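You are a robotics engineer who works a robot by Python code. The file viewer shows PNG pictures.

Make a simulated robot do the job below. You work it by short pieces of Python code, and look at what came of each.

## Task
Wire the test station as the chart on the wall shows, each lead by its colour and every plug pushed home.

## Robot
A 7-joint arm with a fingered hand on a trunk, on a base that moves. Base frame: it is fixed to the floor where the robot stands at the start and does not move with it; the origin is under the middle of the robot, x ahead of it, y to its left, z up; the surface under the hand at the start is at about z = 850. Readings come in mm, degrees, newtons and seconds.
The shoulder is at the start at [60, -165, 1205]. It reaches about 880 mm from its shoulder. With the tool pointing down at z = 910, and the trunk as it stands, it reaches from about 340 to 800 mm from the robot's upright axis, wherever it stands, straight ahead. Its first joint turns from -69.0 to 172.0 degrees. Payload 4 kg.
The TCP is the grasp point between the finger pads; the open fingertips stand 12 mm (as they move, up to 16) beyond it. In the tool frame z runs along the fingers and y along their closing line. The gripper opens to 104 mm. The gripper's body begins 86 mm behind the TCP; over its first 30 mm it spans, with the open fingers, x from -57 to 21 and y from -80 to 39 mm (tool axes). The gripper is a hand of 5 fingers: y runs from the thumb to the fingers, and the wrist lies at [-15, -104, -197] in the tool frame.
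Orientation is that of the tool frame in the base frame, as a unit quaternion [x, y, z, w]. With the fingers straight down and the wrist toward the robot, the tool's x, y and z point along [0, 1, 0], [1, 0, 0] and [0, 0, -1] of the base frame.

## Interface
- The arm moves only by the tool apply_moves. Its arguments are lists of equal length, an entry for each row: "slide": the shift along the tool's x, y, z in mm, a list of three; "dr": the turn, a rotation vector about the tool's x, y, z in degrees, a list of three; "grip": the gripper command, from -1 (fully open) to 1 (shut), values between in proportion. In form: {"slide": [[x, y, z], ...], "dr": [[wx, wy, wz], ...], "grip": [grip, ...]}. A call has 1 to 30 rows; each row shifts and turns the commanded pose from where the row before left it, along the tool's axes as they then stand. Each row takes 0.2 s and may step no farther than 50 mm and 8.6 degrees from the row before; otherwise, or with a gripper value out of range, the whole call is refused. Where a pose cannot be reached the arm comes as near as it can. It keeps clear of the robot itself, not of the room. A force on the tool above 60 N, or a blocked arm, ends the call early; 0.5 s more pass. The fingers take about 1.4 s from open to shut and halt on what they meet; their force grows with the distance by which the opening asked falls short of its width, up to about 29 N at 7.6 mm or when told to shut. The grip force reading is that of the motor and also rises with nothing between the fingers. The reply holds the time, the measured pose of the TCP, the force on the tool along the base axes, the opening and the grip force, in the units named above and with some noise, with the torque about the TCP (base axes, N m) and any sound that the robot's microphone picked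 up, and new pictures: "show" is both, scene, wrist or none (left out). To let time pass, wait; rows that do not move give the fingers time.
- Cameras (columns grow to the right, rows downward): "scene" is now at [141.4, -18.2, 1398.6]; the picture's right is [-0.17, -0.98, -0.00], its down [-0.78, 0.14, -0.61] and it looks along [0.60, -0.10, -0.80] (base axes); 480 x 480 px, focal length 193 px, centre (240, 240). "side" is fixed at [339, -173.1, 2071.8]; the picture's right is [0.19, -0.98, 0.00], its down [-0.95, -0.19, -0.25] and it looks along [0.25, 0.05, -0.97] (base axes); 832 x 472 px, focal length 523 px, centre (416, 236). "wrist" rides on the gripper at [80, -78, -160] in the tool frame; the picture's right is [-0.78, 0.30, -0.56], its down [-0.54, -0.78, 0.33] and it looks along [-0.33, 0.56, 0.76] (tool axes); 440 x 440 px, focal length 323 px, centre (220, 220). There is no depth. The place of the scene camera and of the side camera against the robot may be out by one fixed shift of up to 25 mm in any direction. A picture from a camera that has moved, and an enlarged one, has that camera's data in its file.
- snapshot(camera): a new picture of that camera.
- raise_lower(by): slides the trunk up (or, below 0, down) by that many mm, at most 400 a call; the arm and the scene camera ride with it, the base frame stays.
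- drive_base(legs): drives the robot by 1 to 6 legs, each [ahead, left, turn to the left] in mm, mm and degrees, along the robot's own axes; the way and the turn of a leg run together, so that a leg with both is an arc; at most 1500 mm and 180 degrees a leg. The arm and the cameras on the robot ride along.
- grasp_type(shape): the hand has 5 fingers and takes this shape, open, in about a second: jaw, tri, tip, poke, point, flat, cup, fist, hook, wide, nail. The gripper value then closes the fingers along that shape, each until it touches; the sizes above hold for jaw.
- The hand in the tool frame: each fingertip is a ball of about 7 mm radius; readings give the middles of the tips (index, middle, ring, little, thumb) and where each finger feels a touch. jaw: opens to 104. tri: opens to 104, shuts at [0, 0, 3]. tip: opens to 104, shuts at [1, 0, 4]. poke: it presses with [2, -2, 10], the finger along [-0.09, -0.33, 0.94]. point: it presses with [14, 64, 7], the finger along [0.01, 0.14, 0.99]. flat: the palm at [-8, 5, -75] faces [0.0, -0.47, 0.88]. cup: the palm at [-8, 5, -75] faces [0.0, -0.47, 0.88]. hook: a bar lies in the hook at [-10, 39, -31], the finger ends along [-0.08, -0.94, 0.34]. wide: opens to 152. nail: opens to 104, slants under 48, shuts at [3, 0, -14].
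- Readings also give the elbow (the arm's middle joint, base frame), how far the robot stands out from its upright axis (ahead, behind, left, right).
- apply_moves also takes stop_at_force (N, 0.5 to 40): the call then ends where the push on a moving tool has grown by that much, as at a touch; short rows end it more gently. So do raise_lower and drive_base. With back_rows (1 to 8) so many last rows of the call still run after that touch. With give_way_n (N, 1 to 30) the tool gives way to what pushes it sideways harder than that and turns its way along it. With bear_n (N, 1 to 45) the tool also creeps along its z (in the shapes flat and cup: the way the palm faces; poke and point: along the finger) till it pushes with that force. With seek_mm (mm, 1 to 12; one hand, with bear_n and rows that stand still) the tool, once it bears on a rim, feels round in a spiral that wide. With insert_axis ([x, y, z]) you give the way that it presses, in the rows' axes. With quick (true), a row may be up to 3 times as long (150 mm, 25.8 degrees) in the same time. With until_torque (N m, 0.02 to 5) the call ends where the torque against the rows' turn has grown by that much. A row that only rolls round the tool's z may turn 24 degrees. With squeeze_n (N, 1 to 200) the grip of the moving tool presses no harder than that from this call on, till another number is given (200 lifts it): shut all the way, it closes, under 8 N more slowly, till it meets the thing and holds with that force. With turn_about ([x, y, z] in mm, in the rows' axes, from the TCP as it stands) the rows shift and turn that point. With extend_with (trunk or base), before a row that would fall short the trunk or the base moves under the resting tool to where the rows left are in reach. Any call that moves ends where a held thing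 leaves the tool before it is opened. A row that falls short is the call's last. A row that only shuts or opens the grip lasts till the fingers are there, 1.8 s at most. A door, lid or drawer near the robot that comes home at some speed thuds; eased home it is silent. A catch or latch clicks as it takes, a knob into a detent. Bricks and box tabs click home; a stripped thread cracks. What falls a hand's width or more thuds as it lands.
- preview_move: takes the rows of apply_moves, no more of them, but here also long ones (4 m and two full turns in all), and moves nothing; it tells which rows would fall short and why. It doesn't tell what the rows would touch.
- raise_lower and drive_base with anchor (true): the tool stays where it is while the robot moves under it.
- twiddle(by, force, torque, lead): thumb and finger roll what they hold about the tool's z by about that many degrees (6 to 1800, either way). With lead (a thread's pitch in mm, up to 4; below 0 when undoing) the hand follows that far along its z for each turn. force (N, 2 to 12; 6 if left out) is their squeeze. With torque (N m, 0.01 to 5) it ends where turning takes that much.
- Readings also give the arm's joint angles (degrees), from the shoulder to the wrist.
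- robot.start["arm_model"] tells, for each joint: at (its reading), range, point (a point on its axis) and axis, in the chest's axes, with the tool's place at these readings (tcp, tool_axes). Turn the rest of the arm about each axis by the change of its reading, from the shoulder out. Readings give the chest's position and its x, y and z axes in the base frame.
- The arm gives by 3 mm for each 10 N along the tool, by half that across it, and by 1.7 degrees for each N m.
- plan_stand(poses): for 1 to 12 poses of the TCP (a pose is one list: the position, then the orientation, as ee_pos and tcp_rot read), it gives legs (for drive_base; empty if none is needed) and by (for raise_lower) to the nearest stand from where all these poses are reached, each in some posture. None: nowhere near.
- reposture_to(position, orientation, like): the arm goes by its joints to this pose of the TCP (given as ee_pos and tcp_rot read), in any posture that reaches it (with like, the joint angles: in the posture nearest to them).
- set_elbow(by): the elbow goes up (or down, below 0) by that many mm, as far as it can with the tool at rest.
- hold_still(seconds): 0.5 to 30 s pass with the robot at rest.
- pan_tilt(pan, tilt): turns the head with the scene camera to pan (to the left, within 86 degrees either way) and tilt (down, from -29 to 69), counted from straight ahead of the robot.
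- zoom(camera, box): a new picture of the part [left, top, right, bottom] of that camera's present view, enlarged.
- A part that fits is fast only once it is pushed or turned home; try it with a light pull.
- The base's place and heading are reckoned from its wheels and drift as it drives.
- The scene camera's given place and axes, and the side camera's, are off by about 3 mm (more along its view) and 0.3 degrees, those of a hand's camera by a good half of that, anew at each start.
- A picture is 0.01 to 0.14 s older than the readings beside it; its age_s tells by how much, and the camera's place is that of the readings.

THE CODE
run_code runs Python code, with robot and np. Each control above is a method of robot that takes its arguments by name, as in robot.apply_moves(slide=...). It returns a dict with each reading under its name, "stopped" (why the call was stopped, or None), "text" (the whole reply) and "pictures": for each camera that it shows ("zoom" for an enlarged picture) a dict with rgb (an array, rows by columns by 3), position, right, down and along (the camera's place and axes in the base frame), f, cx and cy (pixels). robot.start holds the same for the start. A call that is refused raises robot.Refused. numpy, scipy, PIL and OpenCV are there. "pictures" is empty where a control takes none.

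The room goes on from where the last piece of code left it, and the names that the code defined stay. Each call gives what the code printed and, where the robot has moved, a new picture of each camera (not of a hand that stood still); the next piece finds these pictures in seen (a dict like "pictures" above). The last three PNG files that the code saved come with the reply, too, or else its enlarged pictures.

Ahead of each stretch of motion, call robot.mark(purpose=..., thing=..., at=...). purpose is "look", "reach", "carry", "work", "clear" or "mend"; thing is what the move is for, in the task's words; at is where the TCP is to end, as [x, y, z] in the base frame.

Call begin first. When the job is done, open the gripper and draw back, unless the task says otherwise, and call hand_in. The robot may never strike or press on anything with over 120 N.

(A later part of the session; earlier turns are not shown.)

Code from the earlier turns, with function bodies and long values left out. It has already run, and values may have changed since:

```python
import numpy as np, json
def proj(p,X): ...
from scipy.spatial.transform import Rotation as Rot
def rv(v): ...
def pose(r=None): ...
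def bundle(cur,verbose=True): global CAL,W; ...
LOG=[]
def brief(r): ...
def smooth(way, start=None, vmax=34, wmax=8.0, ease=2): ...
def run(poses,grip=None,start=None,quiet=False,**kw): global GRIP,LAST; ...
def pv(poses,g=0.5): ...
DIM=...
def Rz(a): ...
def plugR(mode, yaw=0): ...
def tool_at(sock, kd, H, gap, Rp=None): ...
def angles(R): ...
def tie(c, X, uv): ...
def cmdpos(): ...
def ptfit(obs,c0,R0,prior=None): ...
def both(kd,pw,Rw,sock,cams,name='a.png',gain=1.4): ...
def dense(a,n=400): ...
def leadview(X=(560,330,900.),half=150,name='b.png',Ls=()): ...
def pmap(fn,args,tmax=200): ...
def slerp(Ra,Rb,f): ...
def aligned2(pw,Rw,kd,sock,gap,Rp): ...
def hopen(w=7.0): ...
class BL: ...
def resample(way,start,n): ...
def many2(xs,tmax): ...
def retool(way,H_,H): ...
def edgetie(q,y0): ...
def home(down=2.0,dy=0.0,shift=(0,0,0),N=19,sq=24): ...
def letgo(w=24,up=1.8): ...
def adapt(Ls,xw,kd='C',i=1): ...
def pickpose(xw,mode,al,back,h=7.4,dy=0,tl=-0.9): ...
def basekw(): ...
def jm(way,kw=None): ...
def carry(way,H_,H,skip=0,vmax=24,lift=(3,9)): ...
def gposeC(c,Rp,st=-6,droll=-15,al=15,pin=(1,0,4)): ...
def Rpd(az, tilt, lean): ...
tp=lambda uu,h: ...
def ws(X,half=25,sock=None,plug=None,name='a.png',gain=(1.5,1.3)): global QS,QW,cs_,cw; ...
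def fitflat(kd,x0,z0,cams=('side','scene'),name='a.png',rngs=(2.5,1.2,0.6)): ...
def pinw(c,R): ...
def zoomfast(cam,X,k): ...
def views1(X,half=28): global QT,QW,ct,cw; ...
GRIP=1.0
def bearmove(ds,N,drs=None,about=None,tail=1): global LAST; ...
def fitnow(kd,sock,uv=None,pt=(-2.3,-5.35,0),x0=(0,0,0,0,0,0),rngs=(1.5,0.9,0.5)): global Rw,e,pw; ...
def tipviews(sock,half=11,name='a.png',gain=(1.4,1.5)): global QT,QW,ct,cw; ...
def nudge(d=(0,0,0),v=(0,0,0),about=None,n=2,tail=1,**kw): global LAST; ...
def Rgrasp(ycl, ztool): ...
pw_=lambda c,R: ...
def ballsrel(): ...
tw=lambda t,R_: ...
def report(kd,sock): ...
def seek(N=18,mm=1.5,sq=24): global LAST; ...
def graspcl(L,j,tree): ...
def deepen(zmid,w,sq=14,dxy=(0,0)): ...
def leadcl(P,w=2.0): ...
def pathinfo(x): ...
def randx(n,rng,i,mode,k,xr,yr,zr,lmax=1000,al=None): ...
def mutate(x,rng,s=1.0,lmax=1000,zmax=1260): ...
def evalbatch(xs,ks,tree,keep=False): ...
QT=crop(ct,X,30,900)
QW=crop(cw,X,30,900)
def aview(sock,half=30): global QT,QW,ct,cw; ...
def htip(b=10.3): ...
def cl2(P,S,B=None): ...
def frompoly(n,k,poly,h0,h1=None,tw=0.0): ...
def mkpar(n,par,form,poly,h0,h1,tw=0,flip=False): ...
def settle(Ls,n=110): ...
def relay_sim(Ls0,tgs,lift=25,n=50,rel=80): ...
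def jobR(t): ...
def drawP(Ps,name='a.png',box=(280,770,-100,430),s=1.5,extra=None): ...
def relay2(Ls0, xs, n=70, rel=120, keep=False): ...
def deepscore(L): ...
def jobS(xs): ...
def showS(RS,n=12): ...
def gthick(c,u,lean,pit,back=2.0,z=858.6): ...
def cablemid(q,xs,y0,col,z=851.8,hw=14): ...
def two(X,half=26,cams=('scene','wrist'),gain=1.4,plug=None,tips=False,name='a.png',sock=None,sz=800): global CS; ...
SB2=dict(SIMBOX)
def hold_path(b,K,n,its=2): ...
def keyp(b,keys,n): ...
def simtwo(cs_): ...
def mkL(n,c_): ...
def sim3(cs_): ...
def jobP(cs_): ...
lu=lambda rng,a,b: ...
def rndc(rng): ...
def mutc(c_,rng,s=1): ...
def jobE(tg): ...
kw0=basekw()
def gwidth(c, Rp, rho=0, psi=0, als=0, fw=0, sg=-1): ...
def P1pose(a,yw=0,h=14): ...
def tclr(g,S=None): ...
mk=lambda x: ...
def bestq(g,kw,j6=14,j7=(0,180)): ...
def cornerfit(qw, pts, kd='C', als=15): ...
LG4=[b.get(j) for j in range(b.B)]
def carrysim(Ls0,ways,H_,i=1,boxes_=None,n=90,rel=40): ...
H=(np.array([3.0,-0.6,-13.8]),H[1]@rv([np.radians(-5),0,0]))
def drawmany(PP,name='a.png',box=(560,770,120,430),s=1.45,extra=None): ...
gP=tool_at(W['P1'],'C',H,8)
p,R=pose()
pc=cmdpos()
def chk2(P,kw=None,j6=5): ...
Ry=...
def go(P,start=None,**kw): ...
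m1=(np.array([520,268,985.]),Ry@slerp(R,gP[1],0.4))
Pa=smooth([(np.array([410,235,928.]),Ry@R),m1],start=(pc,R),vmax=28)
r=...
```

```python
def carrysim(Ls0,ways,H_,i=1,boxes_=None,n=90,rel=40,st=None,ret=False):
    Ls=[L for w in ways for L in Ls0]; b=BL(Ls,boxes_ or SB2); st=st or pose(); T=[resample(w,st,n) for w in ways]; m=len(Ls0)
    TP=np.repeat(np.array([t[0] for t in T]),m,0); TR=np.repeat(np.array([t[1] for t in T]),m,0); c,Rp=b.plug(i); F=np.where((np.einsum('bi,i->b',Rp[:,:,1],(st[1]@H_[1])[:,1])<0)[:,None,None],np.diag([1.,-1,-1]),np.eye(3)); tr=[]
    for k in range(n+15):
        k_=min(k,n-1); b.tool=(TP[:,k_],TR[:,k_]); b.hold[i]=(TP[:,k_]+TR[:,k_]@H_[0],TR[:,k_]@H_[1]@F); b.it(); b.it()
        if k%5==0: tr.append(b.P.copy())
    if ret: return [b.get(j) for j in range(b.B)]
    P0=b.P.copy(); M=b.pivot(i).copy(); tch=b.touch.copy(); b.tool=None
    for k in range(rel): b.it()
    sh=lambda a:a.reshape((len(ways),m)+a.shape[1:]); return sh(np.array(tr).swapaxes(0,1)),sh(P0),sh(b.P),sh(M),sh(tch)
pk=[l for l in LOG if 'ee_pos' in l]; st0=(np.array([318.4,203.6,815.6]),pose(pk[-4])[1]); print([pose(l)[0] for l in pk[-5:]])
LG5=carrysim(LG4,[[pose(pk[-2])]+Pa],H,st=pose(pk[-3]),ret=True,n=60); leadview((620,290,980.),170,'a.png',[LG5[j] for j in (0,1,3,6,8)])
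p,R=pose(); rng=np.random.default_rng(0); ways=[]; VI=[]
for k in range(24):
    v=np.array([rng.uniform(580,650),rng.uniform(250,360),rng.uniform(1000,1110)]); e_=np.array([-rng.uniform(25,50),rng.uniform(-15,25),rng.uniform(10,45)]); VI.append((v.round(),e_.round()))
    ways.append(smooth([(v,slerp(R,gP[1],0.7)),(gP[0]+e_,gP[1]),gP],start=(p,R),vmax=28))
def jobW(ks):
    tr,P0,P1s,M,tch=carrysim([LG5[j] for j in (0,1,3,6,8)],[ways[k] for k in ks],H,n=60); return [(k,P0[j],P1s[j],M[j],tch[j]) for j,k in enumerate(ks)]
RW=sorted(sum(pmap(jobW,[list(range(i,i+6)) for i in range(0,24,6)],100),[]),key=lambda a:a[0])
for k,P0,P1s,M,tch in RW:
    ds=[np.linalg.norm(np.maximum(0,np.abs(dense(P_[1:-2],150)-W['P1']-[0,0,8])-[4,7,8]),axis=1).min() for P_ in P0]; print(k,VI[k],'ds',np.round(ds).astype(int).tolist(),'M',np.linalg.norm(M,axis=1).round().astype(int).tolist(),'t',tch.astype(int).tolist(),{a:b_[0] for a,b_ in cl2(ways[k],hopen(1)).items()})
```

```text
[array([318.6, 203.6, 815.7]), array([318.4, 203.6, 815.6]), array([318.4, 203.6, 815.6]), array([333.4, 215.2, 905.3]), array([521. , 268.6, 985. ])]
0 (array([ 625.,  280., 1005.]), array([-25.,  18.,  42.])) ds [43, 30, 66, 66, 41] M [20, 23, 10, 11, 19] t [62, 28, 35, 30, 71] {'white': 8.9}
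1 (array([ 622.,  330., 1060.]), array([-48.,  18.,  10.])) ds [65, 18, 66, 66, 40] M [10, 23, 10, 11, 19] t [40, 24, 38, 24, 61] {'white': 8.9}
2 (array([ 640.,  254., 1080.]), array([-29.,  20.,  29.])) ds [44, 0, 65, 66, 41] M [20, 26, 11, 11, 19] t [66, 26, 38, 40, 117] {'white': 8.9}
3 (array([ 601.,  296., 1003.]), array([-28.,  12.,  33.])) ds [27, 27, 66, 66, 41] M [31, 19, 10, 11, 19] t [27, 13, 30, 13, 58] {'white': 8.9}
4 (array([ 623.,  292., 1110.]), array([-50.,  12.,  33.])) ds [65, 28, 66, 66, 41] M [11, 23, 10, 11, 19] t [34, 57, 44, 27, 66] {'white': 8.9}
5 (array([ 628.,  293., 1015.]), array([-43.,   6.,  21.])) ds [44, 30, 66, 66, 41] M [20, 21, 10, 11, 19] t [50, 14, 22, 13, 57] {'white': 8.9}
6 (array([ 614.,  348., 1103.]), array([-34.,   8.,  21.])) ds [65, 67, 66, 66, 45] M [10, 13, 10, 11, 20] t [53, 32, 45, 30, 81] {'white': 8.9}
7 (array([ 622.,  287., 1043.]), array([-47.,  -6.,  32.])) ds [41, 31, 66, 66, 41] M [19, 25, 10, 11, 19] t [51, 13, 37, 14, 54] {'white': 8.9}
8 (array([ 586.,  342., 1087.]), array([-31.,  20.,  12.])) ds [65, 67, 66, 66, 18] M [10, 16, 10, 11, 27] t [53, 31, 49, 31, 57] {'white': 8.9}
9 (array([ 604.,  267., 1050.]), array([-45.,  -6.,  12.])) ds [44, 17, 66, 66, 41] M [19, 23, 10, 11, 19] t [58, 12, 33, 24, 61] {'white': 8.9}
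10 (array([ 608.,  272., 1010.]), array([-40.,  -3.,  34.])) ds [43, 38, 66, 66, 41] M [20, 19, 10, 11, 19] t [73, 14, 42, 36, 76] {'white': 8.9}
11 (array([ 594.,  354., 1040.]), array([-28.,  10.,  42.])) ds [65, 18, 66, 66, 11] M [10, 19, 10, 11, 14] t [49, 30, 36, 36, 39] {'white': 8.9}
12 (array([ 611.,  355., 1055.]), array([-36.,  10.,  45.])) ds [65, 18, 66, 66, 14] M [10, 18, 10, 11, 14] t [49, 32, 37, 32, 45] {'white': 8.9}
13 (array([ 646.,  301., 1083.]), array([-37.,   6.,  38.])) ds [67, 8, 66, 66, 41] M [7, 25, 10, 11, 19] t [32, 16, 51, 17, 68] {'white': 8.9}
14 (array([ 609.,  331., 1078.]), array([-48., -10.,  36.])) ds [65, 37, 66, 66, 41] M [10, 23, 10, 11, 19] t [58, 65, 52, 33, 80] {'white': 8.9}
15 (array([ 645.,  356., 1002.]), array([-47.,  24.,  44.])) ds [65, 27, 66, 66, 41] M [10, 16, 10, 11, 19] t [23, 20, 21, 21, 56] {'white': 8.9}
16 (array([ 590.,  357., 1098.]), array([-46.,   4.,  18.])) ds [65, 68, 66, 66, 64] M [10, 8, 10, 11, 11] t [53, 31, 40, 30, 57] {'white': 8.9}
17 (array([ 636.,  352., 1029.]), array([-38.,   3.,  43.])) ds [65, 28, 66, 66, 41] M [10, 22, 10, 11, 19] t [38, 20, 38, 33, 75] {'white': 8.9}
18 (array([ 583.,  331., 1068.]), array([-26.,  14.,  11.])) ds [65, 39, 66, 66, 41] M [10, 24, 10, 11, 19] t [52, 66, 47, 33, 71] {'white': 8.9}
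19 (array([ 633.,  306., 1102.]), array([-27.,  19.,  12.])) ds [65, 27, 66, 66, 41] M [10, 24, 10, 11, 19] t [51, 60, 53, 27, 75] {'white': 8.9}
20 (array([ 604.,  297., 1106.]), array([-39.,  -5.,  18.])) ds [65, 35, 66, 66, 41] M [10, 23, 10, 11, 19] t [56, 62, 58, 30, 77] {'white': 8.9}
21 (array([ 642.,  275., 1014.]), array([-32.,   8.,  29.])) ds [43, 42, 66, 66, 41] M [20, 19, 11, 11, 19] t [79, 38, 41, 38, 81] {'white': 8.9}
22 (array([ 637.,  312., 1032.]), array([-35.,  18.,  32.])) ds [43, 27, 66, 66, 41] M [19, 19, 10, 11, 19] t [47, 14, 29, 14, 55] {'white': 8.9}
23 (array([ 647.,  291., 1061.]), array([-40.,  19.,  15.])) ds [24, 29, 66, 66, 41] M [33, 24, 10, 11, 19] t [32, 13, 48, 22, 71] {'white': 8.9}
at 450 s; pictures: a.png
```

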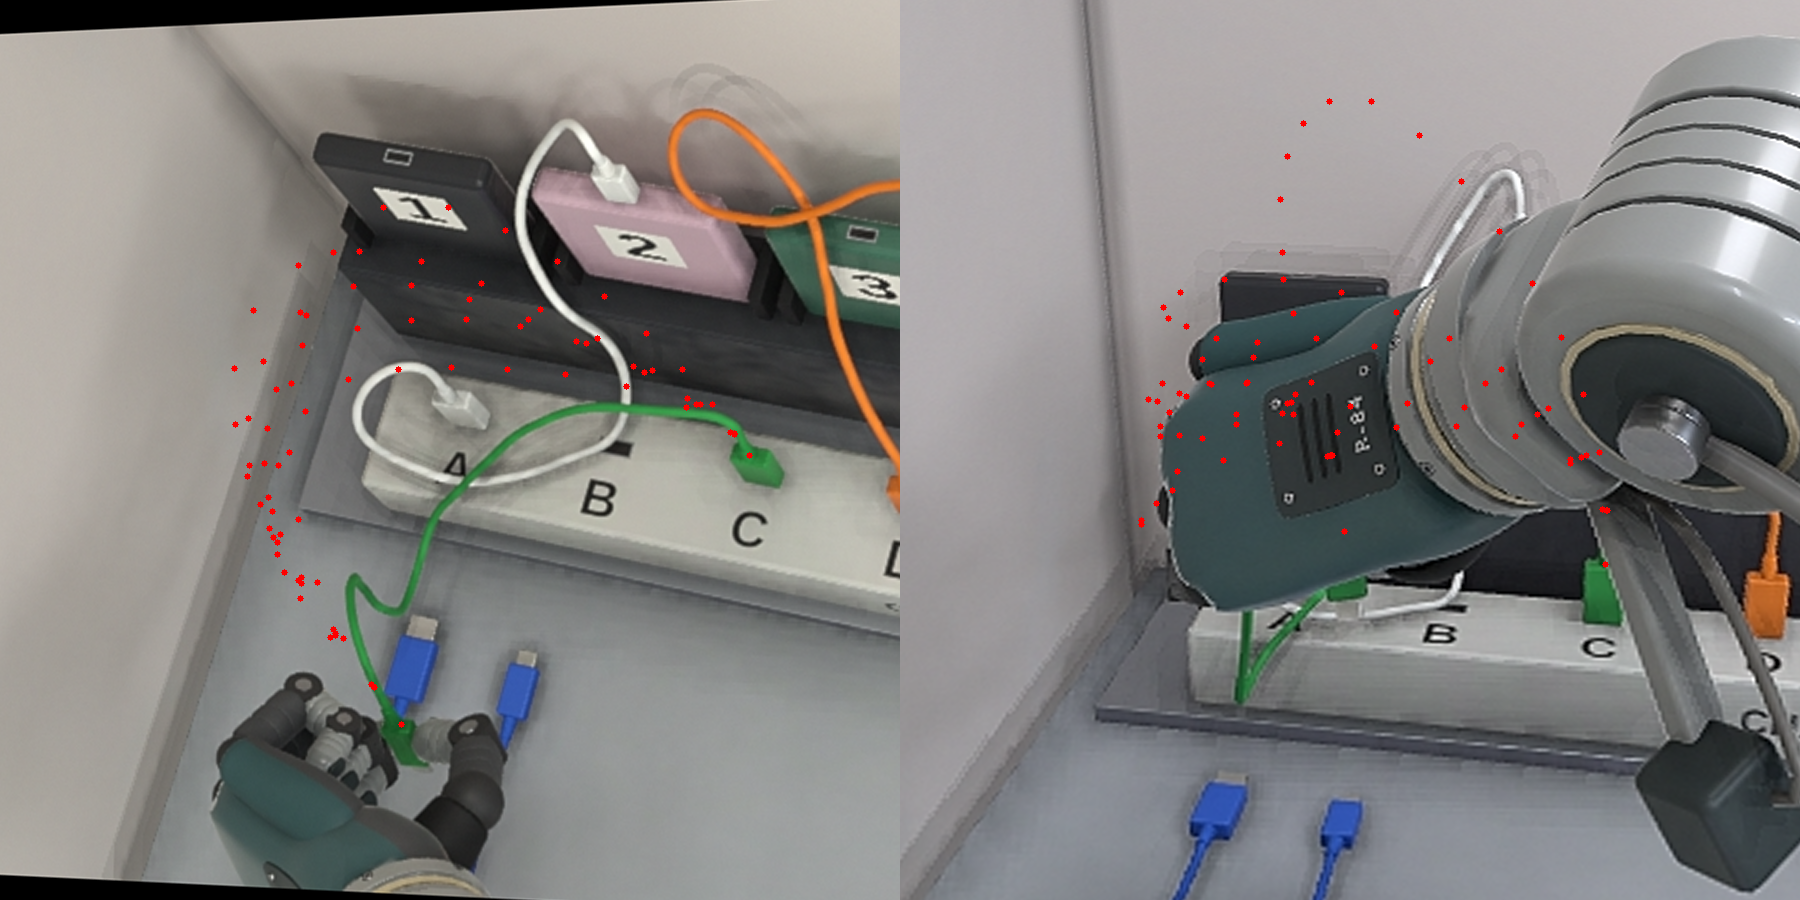

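```python
p,R=pose(); pc=cmdpos(); gP=tool_at(W['P1'],'C',H,10)
Pa=smooth([(np.array([610,343,1050.]),slerp(R,gP[1],0.75)),(gP[0]+[-28,15,16],gP[1]),(gP[0]+[-3,5,5],gP[1]),gP],start=(pc,R),vmax=24); print(len(Pa),chk2(Pa),cl2(Pa,hopen(1)))
r=go(Pa,(pc,R)); p,R=pose(); pw,Rw=p+R@H[0],R@H[1]
aview('P1',32); leadview((680,290,1000.),130,'b.png')
```

```text
14 [28, 29, 32, 31, 31, 30, 29, 30, 30, 32, 36, 41, 43, 44] {'white': (9.7, 13, [2, -40, -18])}
t 453.3 p [732.6, 334.7, 1042.7] F [0.7, 0.1, -0.9] T [-0.02, -0.02, -0.01] w 7.4 ff 12.9 q [78, 26, -51, 72, -129, 42, 112] el [387, -27, 981]
   > touch: [[4.6, 5.1, -14.2], -, -, -, [2.7, -6.3, -14.9]]
   > joints allow a turn about the tool's z of: [40.0, -250.0]
   tips [4.7, 9.1, -13.5] [3.3, -12.7, -15.9]
   err [-0.59  1.34  0.42] [-0.39  0.03 -0.14]
at 454 s; pictures: scene, wrist, side, a.png, b.png
```

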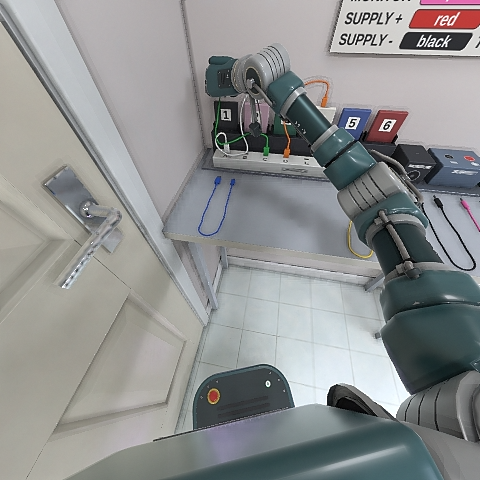

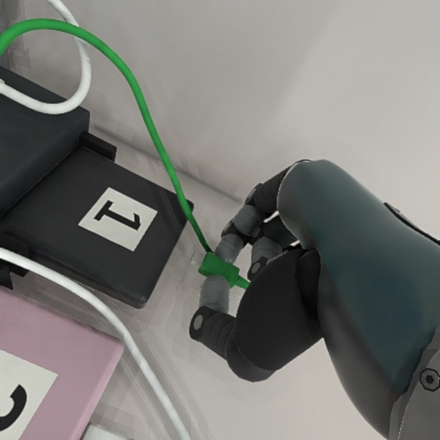

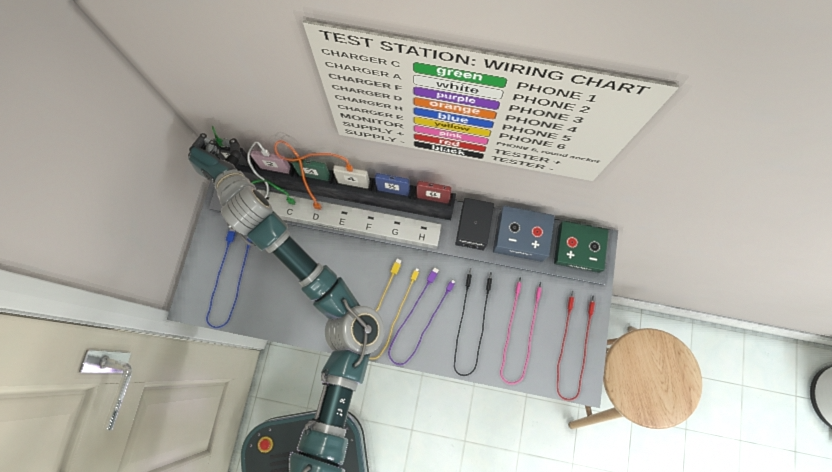

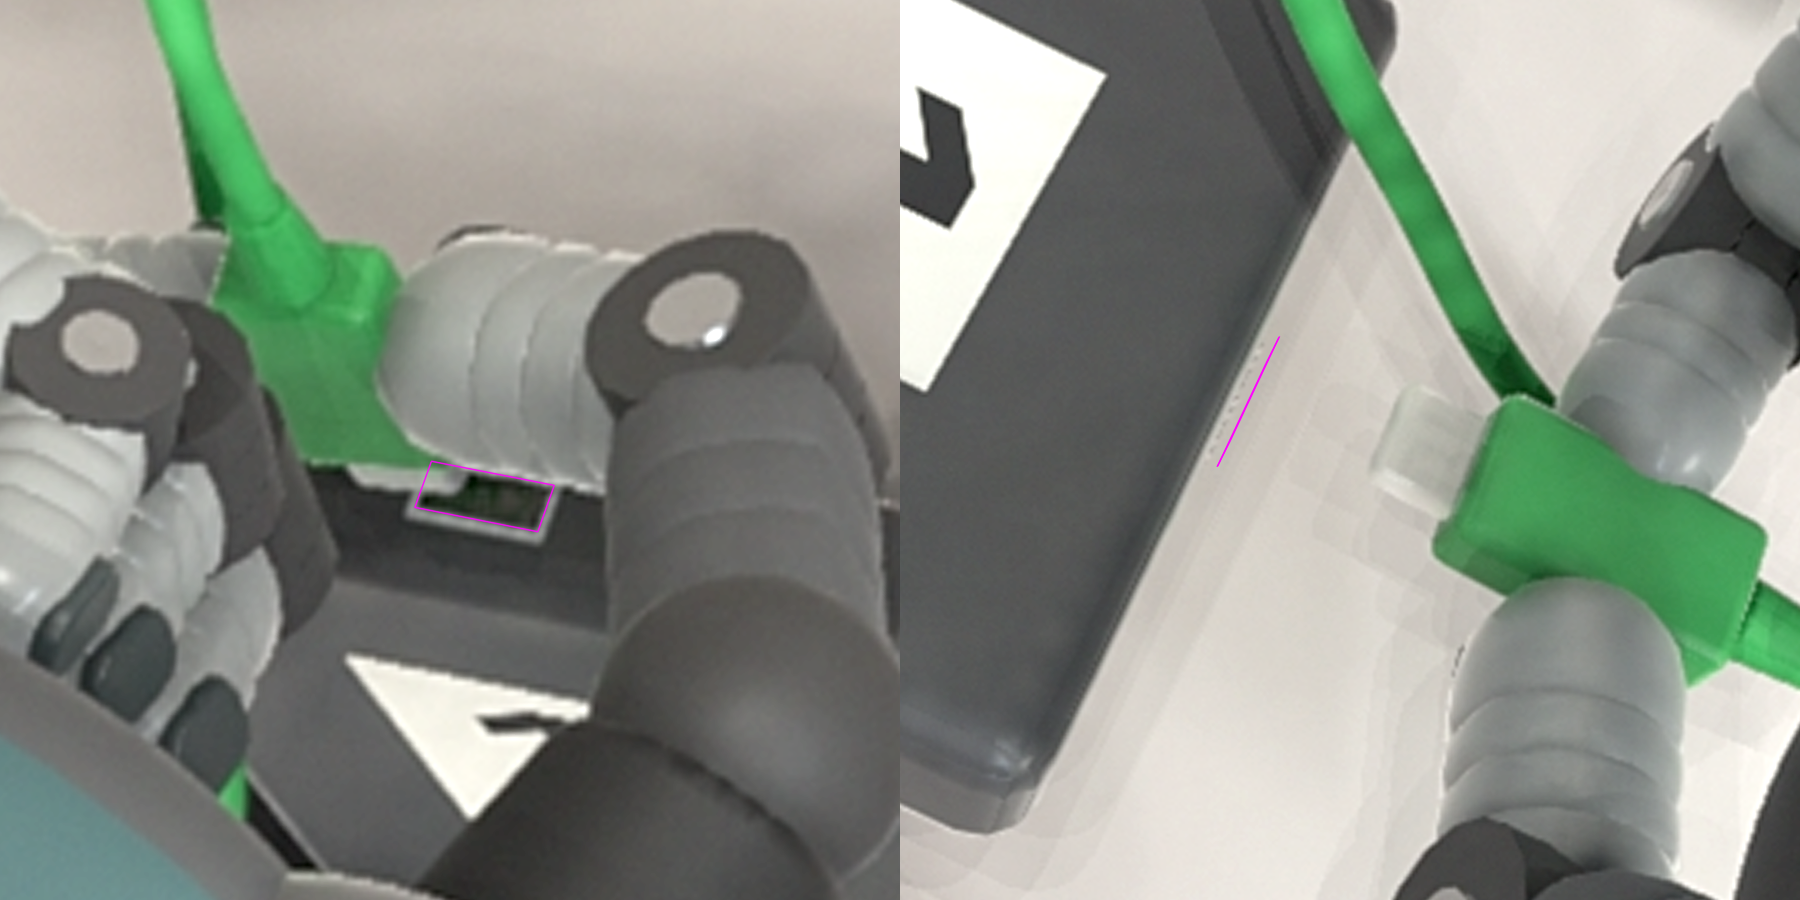

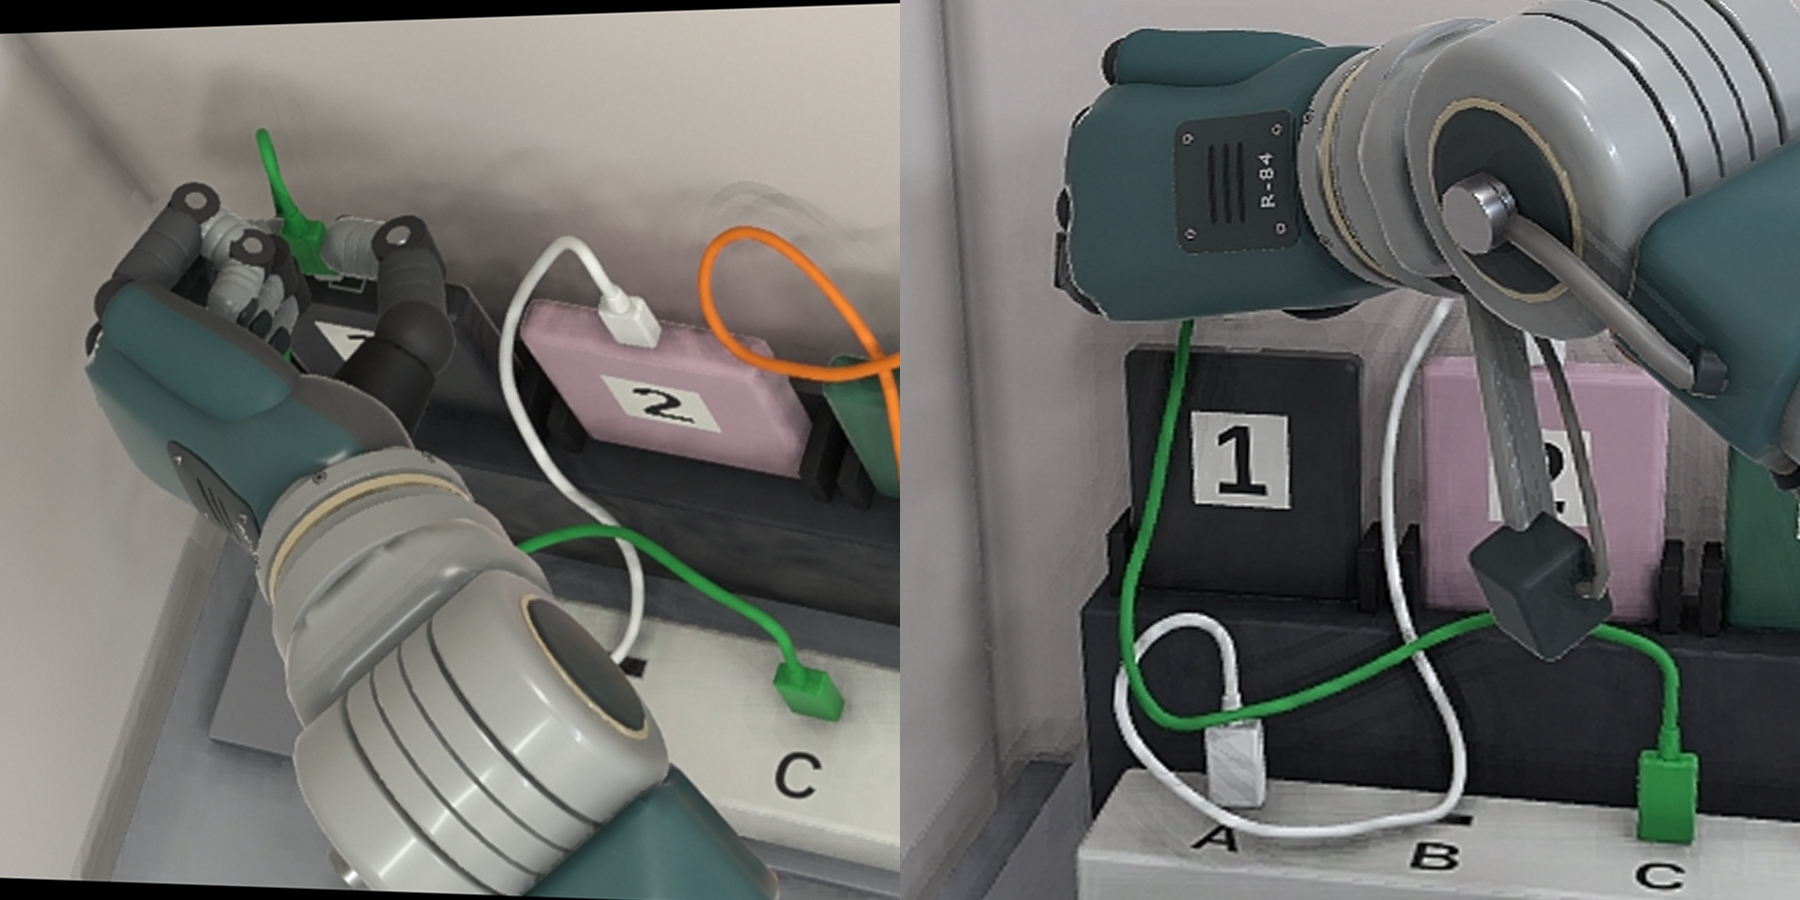

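```python
cw2=dict(QW); QW2,e=tie(QW,W['P1'],np.array([338,401.])); print('tie',e)
obs=[(QT,(-10.6,-5.6,3.1),(215,297),3),(QT,(-10.6,5.6,3.1),(368,314),3),(QT,(-10.6,5.6,-3.1),(383,251),3),(QT,(17,-3.7,1),(358,485),2),(QT,(17,3.7,1),(460,490),2),
(QW2,(10.6,-5.6,3.1),(612,400),2),(QW2,(-10.6,-5.6,3.1),(862,528),2),(QW2,(10.6,5.6,-3.1),(537,552),2),(QW2,(-10.6,5.6,-3.1),(790,682),2),(QW2,(17,-3.7,.9),(512,385),2),(QW2,(17,3.7,-.9),(473,480),2)]
pw,Rw=ptfit(obs,pw,Rw); report('C','P1'); both('C',pw,Rw,'P1',[QT,QW2],gain=1.3)
```

```text
tie [-0.18  0.25  0.68]
fit [-0.95  0.1  -0.12 -1.45  6.68  4.56] res [-3.1  1.3 -5.5  0.4 -1.9 -3.6  1.2 -0.7 -2.4  1.7  0.1 -3.1  1.9  0.8 -4.2  1.3 -2.9  2.7  0.6  0.3 -1.6 -0. ]
tip-sock [-3.53  0.85 10.46] tilt [-1.85  6.69  4.44] in tool [  3.36  -0.36 -14.66]
at 454 s; pictures: a.png
```

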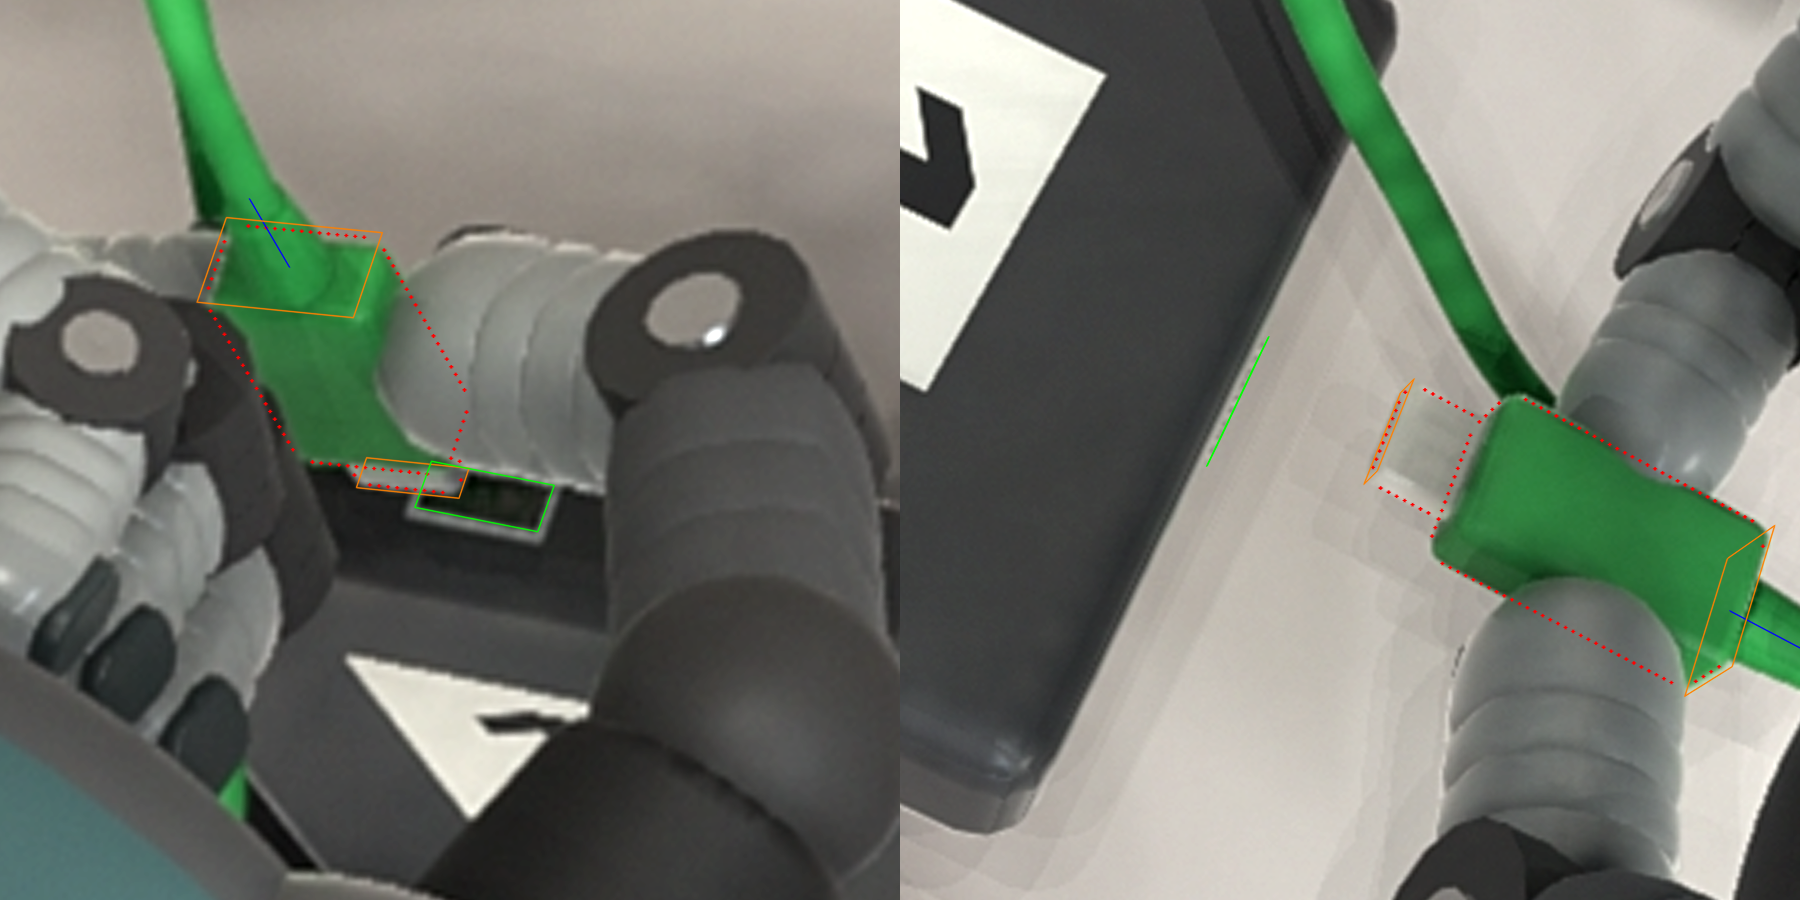

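```python
def toalign(kd,sock,gap,Rp=None,n=None,gain=1.0,**kw):
    global pw,Rw,H
    p,R=pose(); pc=cmdpos(); g,H=aligned2(pw,Rw,kd,W[sock],gap,plugR('') if Rp is None else Rp); a=np.degrees(Rot.from_matrix(g[1]@R.T).magnitude()); n=n or int(max(2,np.ceil(a/3.5),np.ceil(np.linalg.norm(g[0]-p)/4)))
    t=pc+(g[0]-p)*gain; P=[(pc+(t-pc)*f,slerp(R,g[1],f)) for f in list(np.linspace(0,1,n+1)[1:])+[1]]
    r=run(P,start=(pc,R),**kw); p,R=pose(); pw,Rw=p+R@H[0],R@H[1]; report(kd,sock); return r
Rw=Rz(1.0)@rv(np.radians([0.5,-1.0,0]))@Rw
r=toalign('C','P1',3.0,stop_at_force=3); aview('P1',24)
```

```text
t 454.7 p [735.3, 331.3, 1037.6] F [-0.1, -0.2, 0.4] T [0.0, -0.02, -0.02] w 7.0 ff 13.0 q [73, 25, -50, 76, -146, 39, 122] el [383, -21, 957]
   > touch: [[4.0, 4.8, -14.3], -, -, -, [3.3, -7.5, -14.9]]
   > joints allow a turn about the tool's z of: [20.0, -250.0]
   tips [4.7, 9.1, -13.5] [3.3, -12.7, -15.9]
   err [0.63 0.71 0.67] [ 0.13 -0.25  0.4 ]
tip-sock [ 1.05 -0.57  3.64] tilt [ 0.13 -0.25  0.4 ] in tool [  3.36  -0.36 -14.66]
at 455 s; pictures: scene, wrist, side, a.png
```

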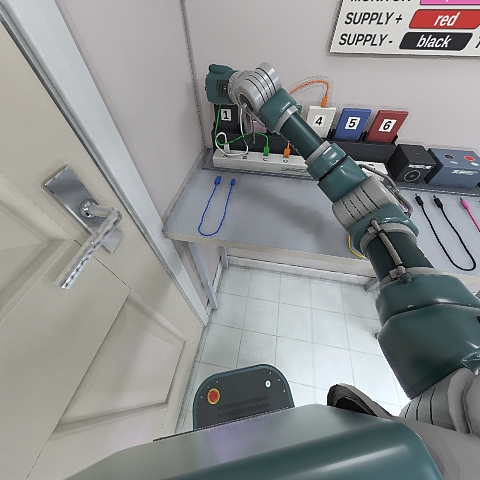

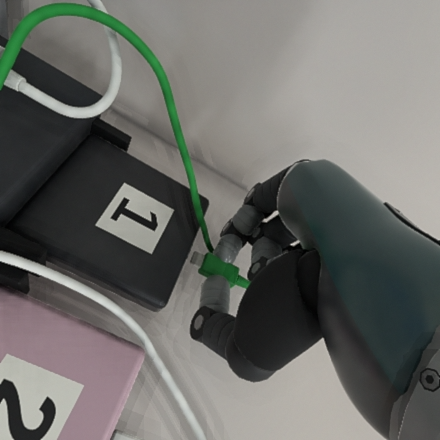

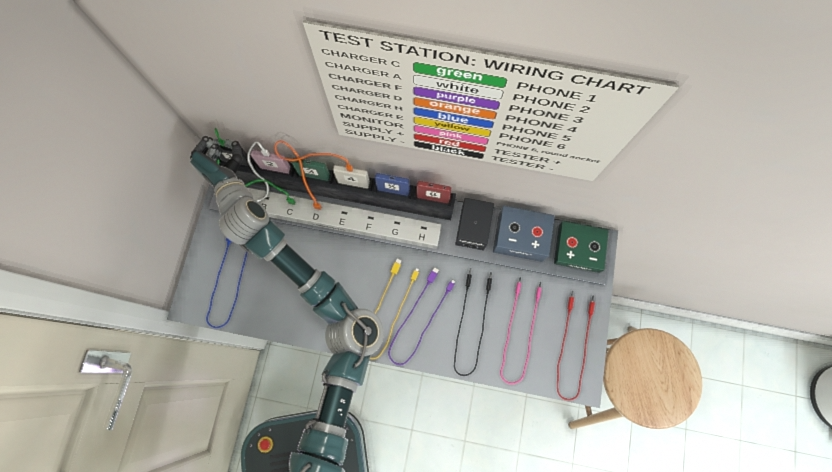

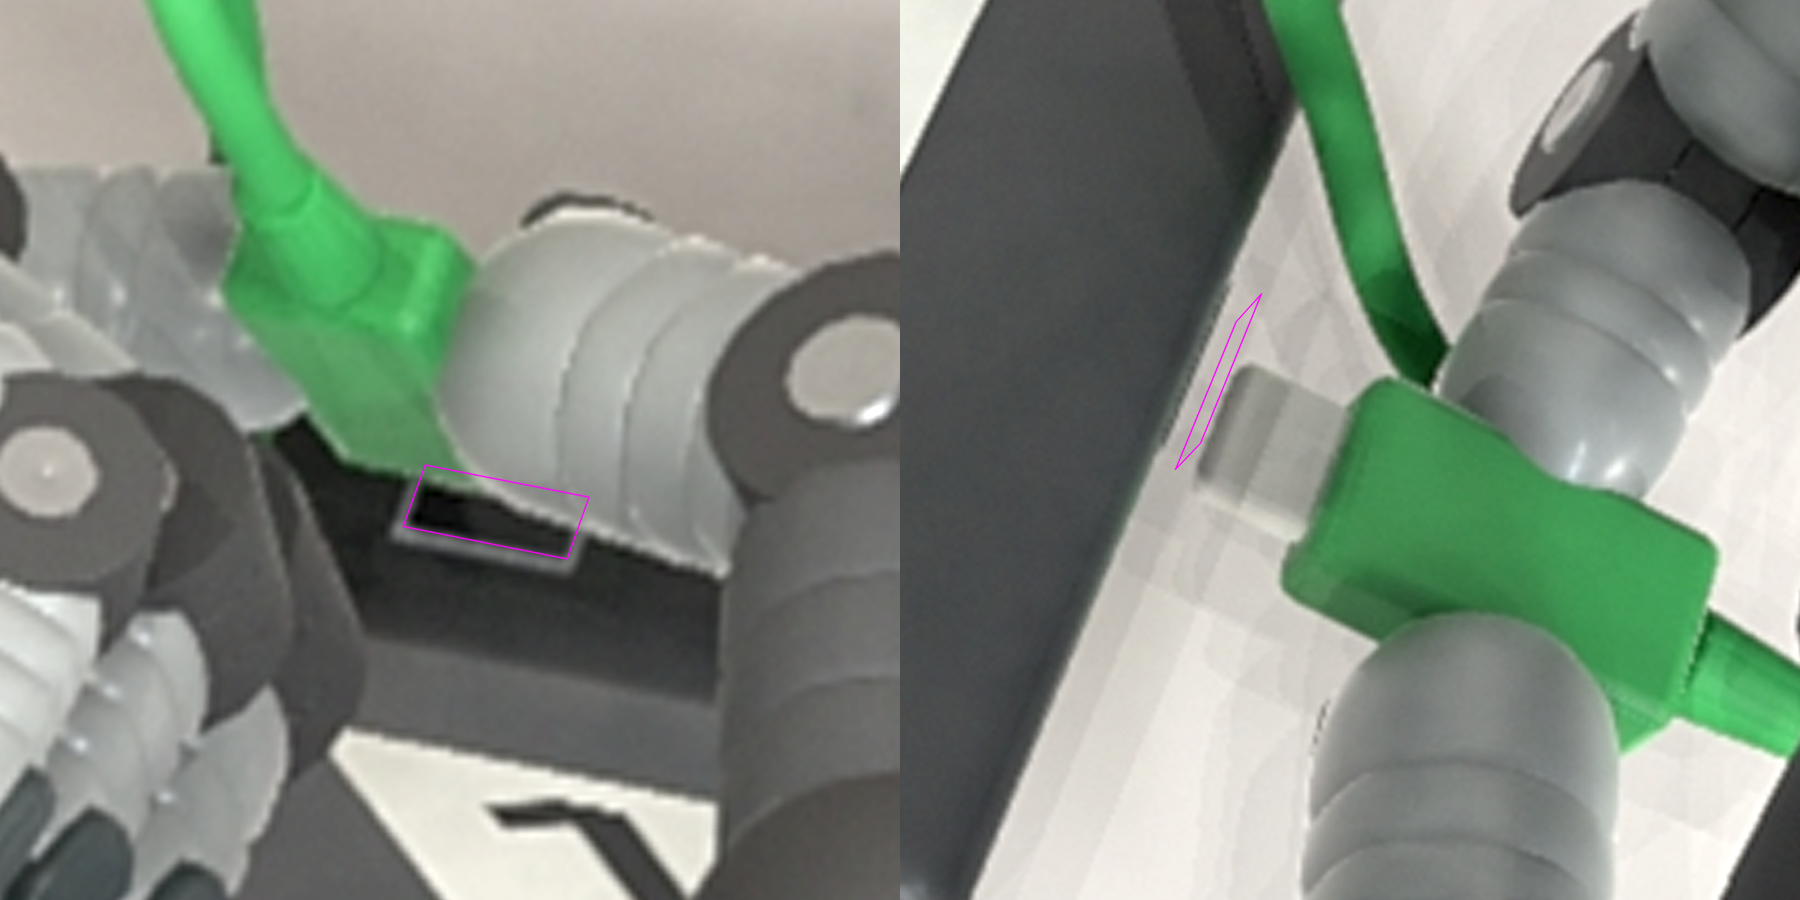

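```python
def cfit(top,wr,kd='C',sock='P1',e_=None,etop=(0,0,0),prior=None):
    global pw,Rw,QW2,QT2
    d=DIM[kd]; l,w,t=d['L']/2-0.4,d['W']/2-0.4,d['T']/2-0.4; lt,wt,tt=d['L']/2+d['l']-0.2,d['w']/2-0.3,d['t']/2-0.3
    K=dict(rlf=(-l,-w,t),rrf=(-l,w,t),rlb=(-l,-w,-t),rrb=(-l,w,-t),flf=(l,-w,t),frf=(l,w,t),flb=(l,-w,-t),frb=(l,w,-t),tlf=(lt,-wt,tt),trf=(lt,wt,tt),tlb=(lt,-wt,-tt),trb=(lt,wt,-tt))
    QW2=dict(QW); QW2['position']=np.array(QW['position'])+(e if e_ is None else e_); QT2=dict(QT); QT2['position']=np.array(QT['position'])+np.array(etop)
    pw,Rw=ptfit([(QT2,K[k],uv,3) for k,uv in top.items()]+[(QW2,K[k],uv,3) for k,uv in wr.items()],pw,Rw,prior=prior); report(kd,sock); both(kd,pw,Rw,sock,[QT2,QW2],gain=1.3)
et=tie(QT,W['P1']+[-2.3,0,0],np.array([483,553.]))[1]; print('top tie',et, proj(QT,W['P1']+np.array([[-2.3,5.35,0],[-2.3,-5.35,0]])))
cfit(dict(rlf=(228,292),rrf=(412,335),rrb=(445,237),flf=(347,460)),dict(flf=(487,382),rlf=(810,543),frb=(388,577),rrb=(722,747),tlf=(345,367),trb=(301,485)))
```

```text
top tie [0.12 0.06 0.07] [[392.98 532.52]
 [571.94 567.98]]
fit [ 0.03 -0.17 -1.63 -1.02  0.27 -3.67] res [-1.3 -0.2 -0.8  0.9  2.8 -1.1  2.8 -0.1 -0.5 -4.5  3.8 -0.6 -2.3  2.1 -0.2  1.7  3.3 -2.3 -0.   0.2]
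tip-sock [ 0.99 -1.04  2.01] tilt [-0.9   0.02 -3.27] in tool [  4.97  -0.5  -14.34]
at 455 s; pictures: a.png
```

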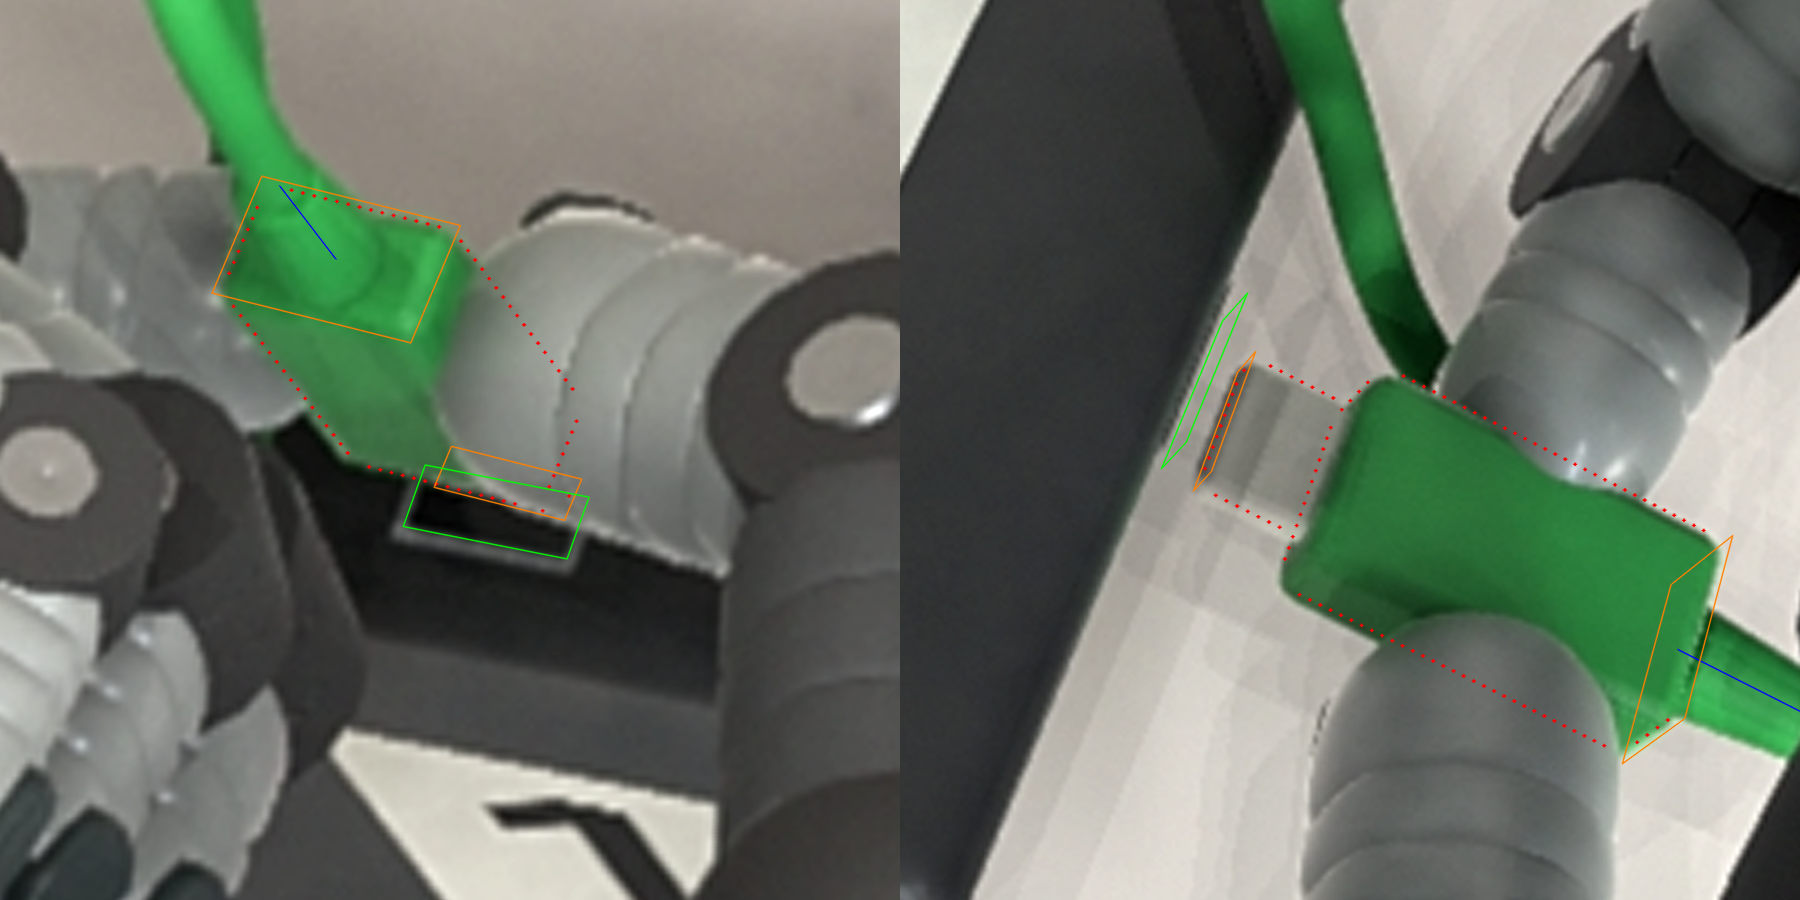

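```python
robot.mark(purpose='work',thing='green small plug: push home in phone 1',at=(pose()[0]+[0,0,-9]).round().tolist())
tip=pw+Rw[:,0]*17.2; r=nudge([-0.7,1.3,-0.5],[0.5,0,2.0],about=tip,n=1,tail=1); p,R=pose(); pc=cmdpos(); z0=p[2]
r=run([(pc+[0,0,-h],R) for h in (1.2,2.4,3.6,4.8,6,7)],start=(pc,R),stop_at_force=2.5); p,R=pose(); print('went',z0-p[2]); aview('P1',24)
```

```text
t 455.4 p [734.4, 332.4, 1036.0] F [0.9, 0.2, -0.1] T [-0.02, 0.02, -0.01] w 7.0 ff 12.9 q [73, 25, -50, 75, -143, 38, 121] el [383, -25, 958]
   > touch: [[3.3, 4.7, -13.9], -, -, -, [2.2, -6.7, -14.9]]
   > joints allow a turn about the tool's z of: [70.0, -250.0]
   tips [4.7, 9.1, -13.5] [3.3, -12.7, -15.9]
t 456.9 p [733.9, 332.4, 1033.4] F [0.5, -1.1, 0.0] T [0.05, 0.02, 0.02] w 7.0 ff 13.4 q [73, 26, -50, 75, -142, 38, 120] el [383, -27, 959]
   > touch: [[5.0, 4.4, -13.7], -, -, -, [3.6, -6.8, -15.2]]
   > joints allow a turn about the tool's z of: [70.0, -250.0]
   > stopped in row 5: the force on the tool changed by as much as was asked; the commanded pose now lies on the row's line, as far along as the tool got
   tips [4.7, 9.1, -13.5] [2.7, -12.7, -16.7]
   err [0.01 0.21 3.97] [0.13 0.01 0.56]
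went 2.599999999999909
at 457 s; pictures: scene, wrist, side, a.png
```

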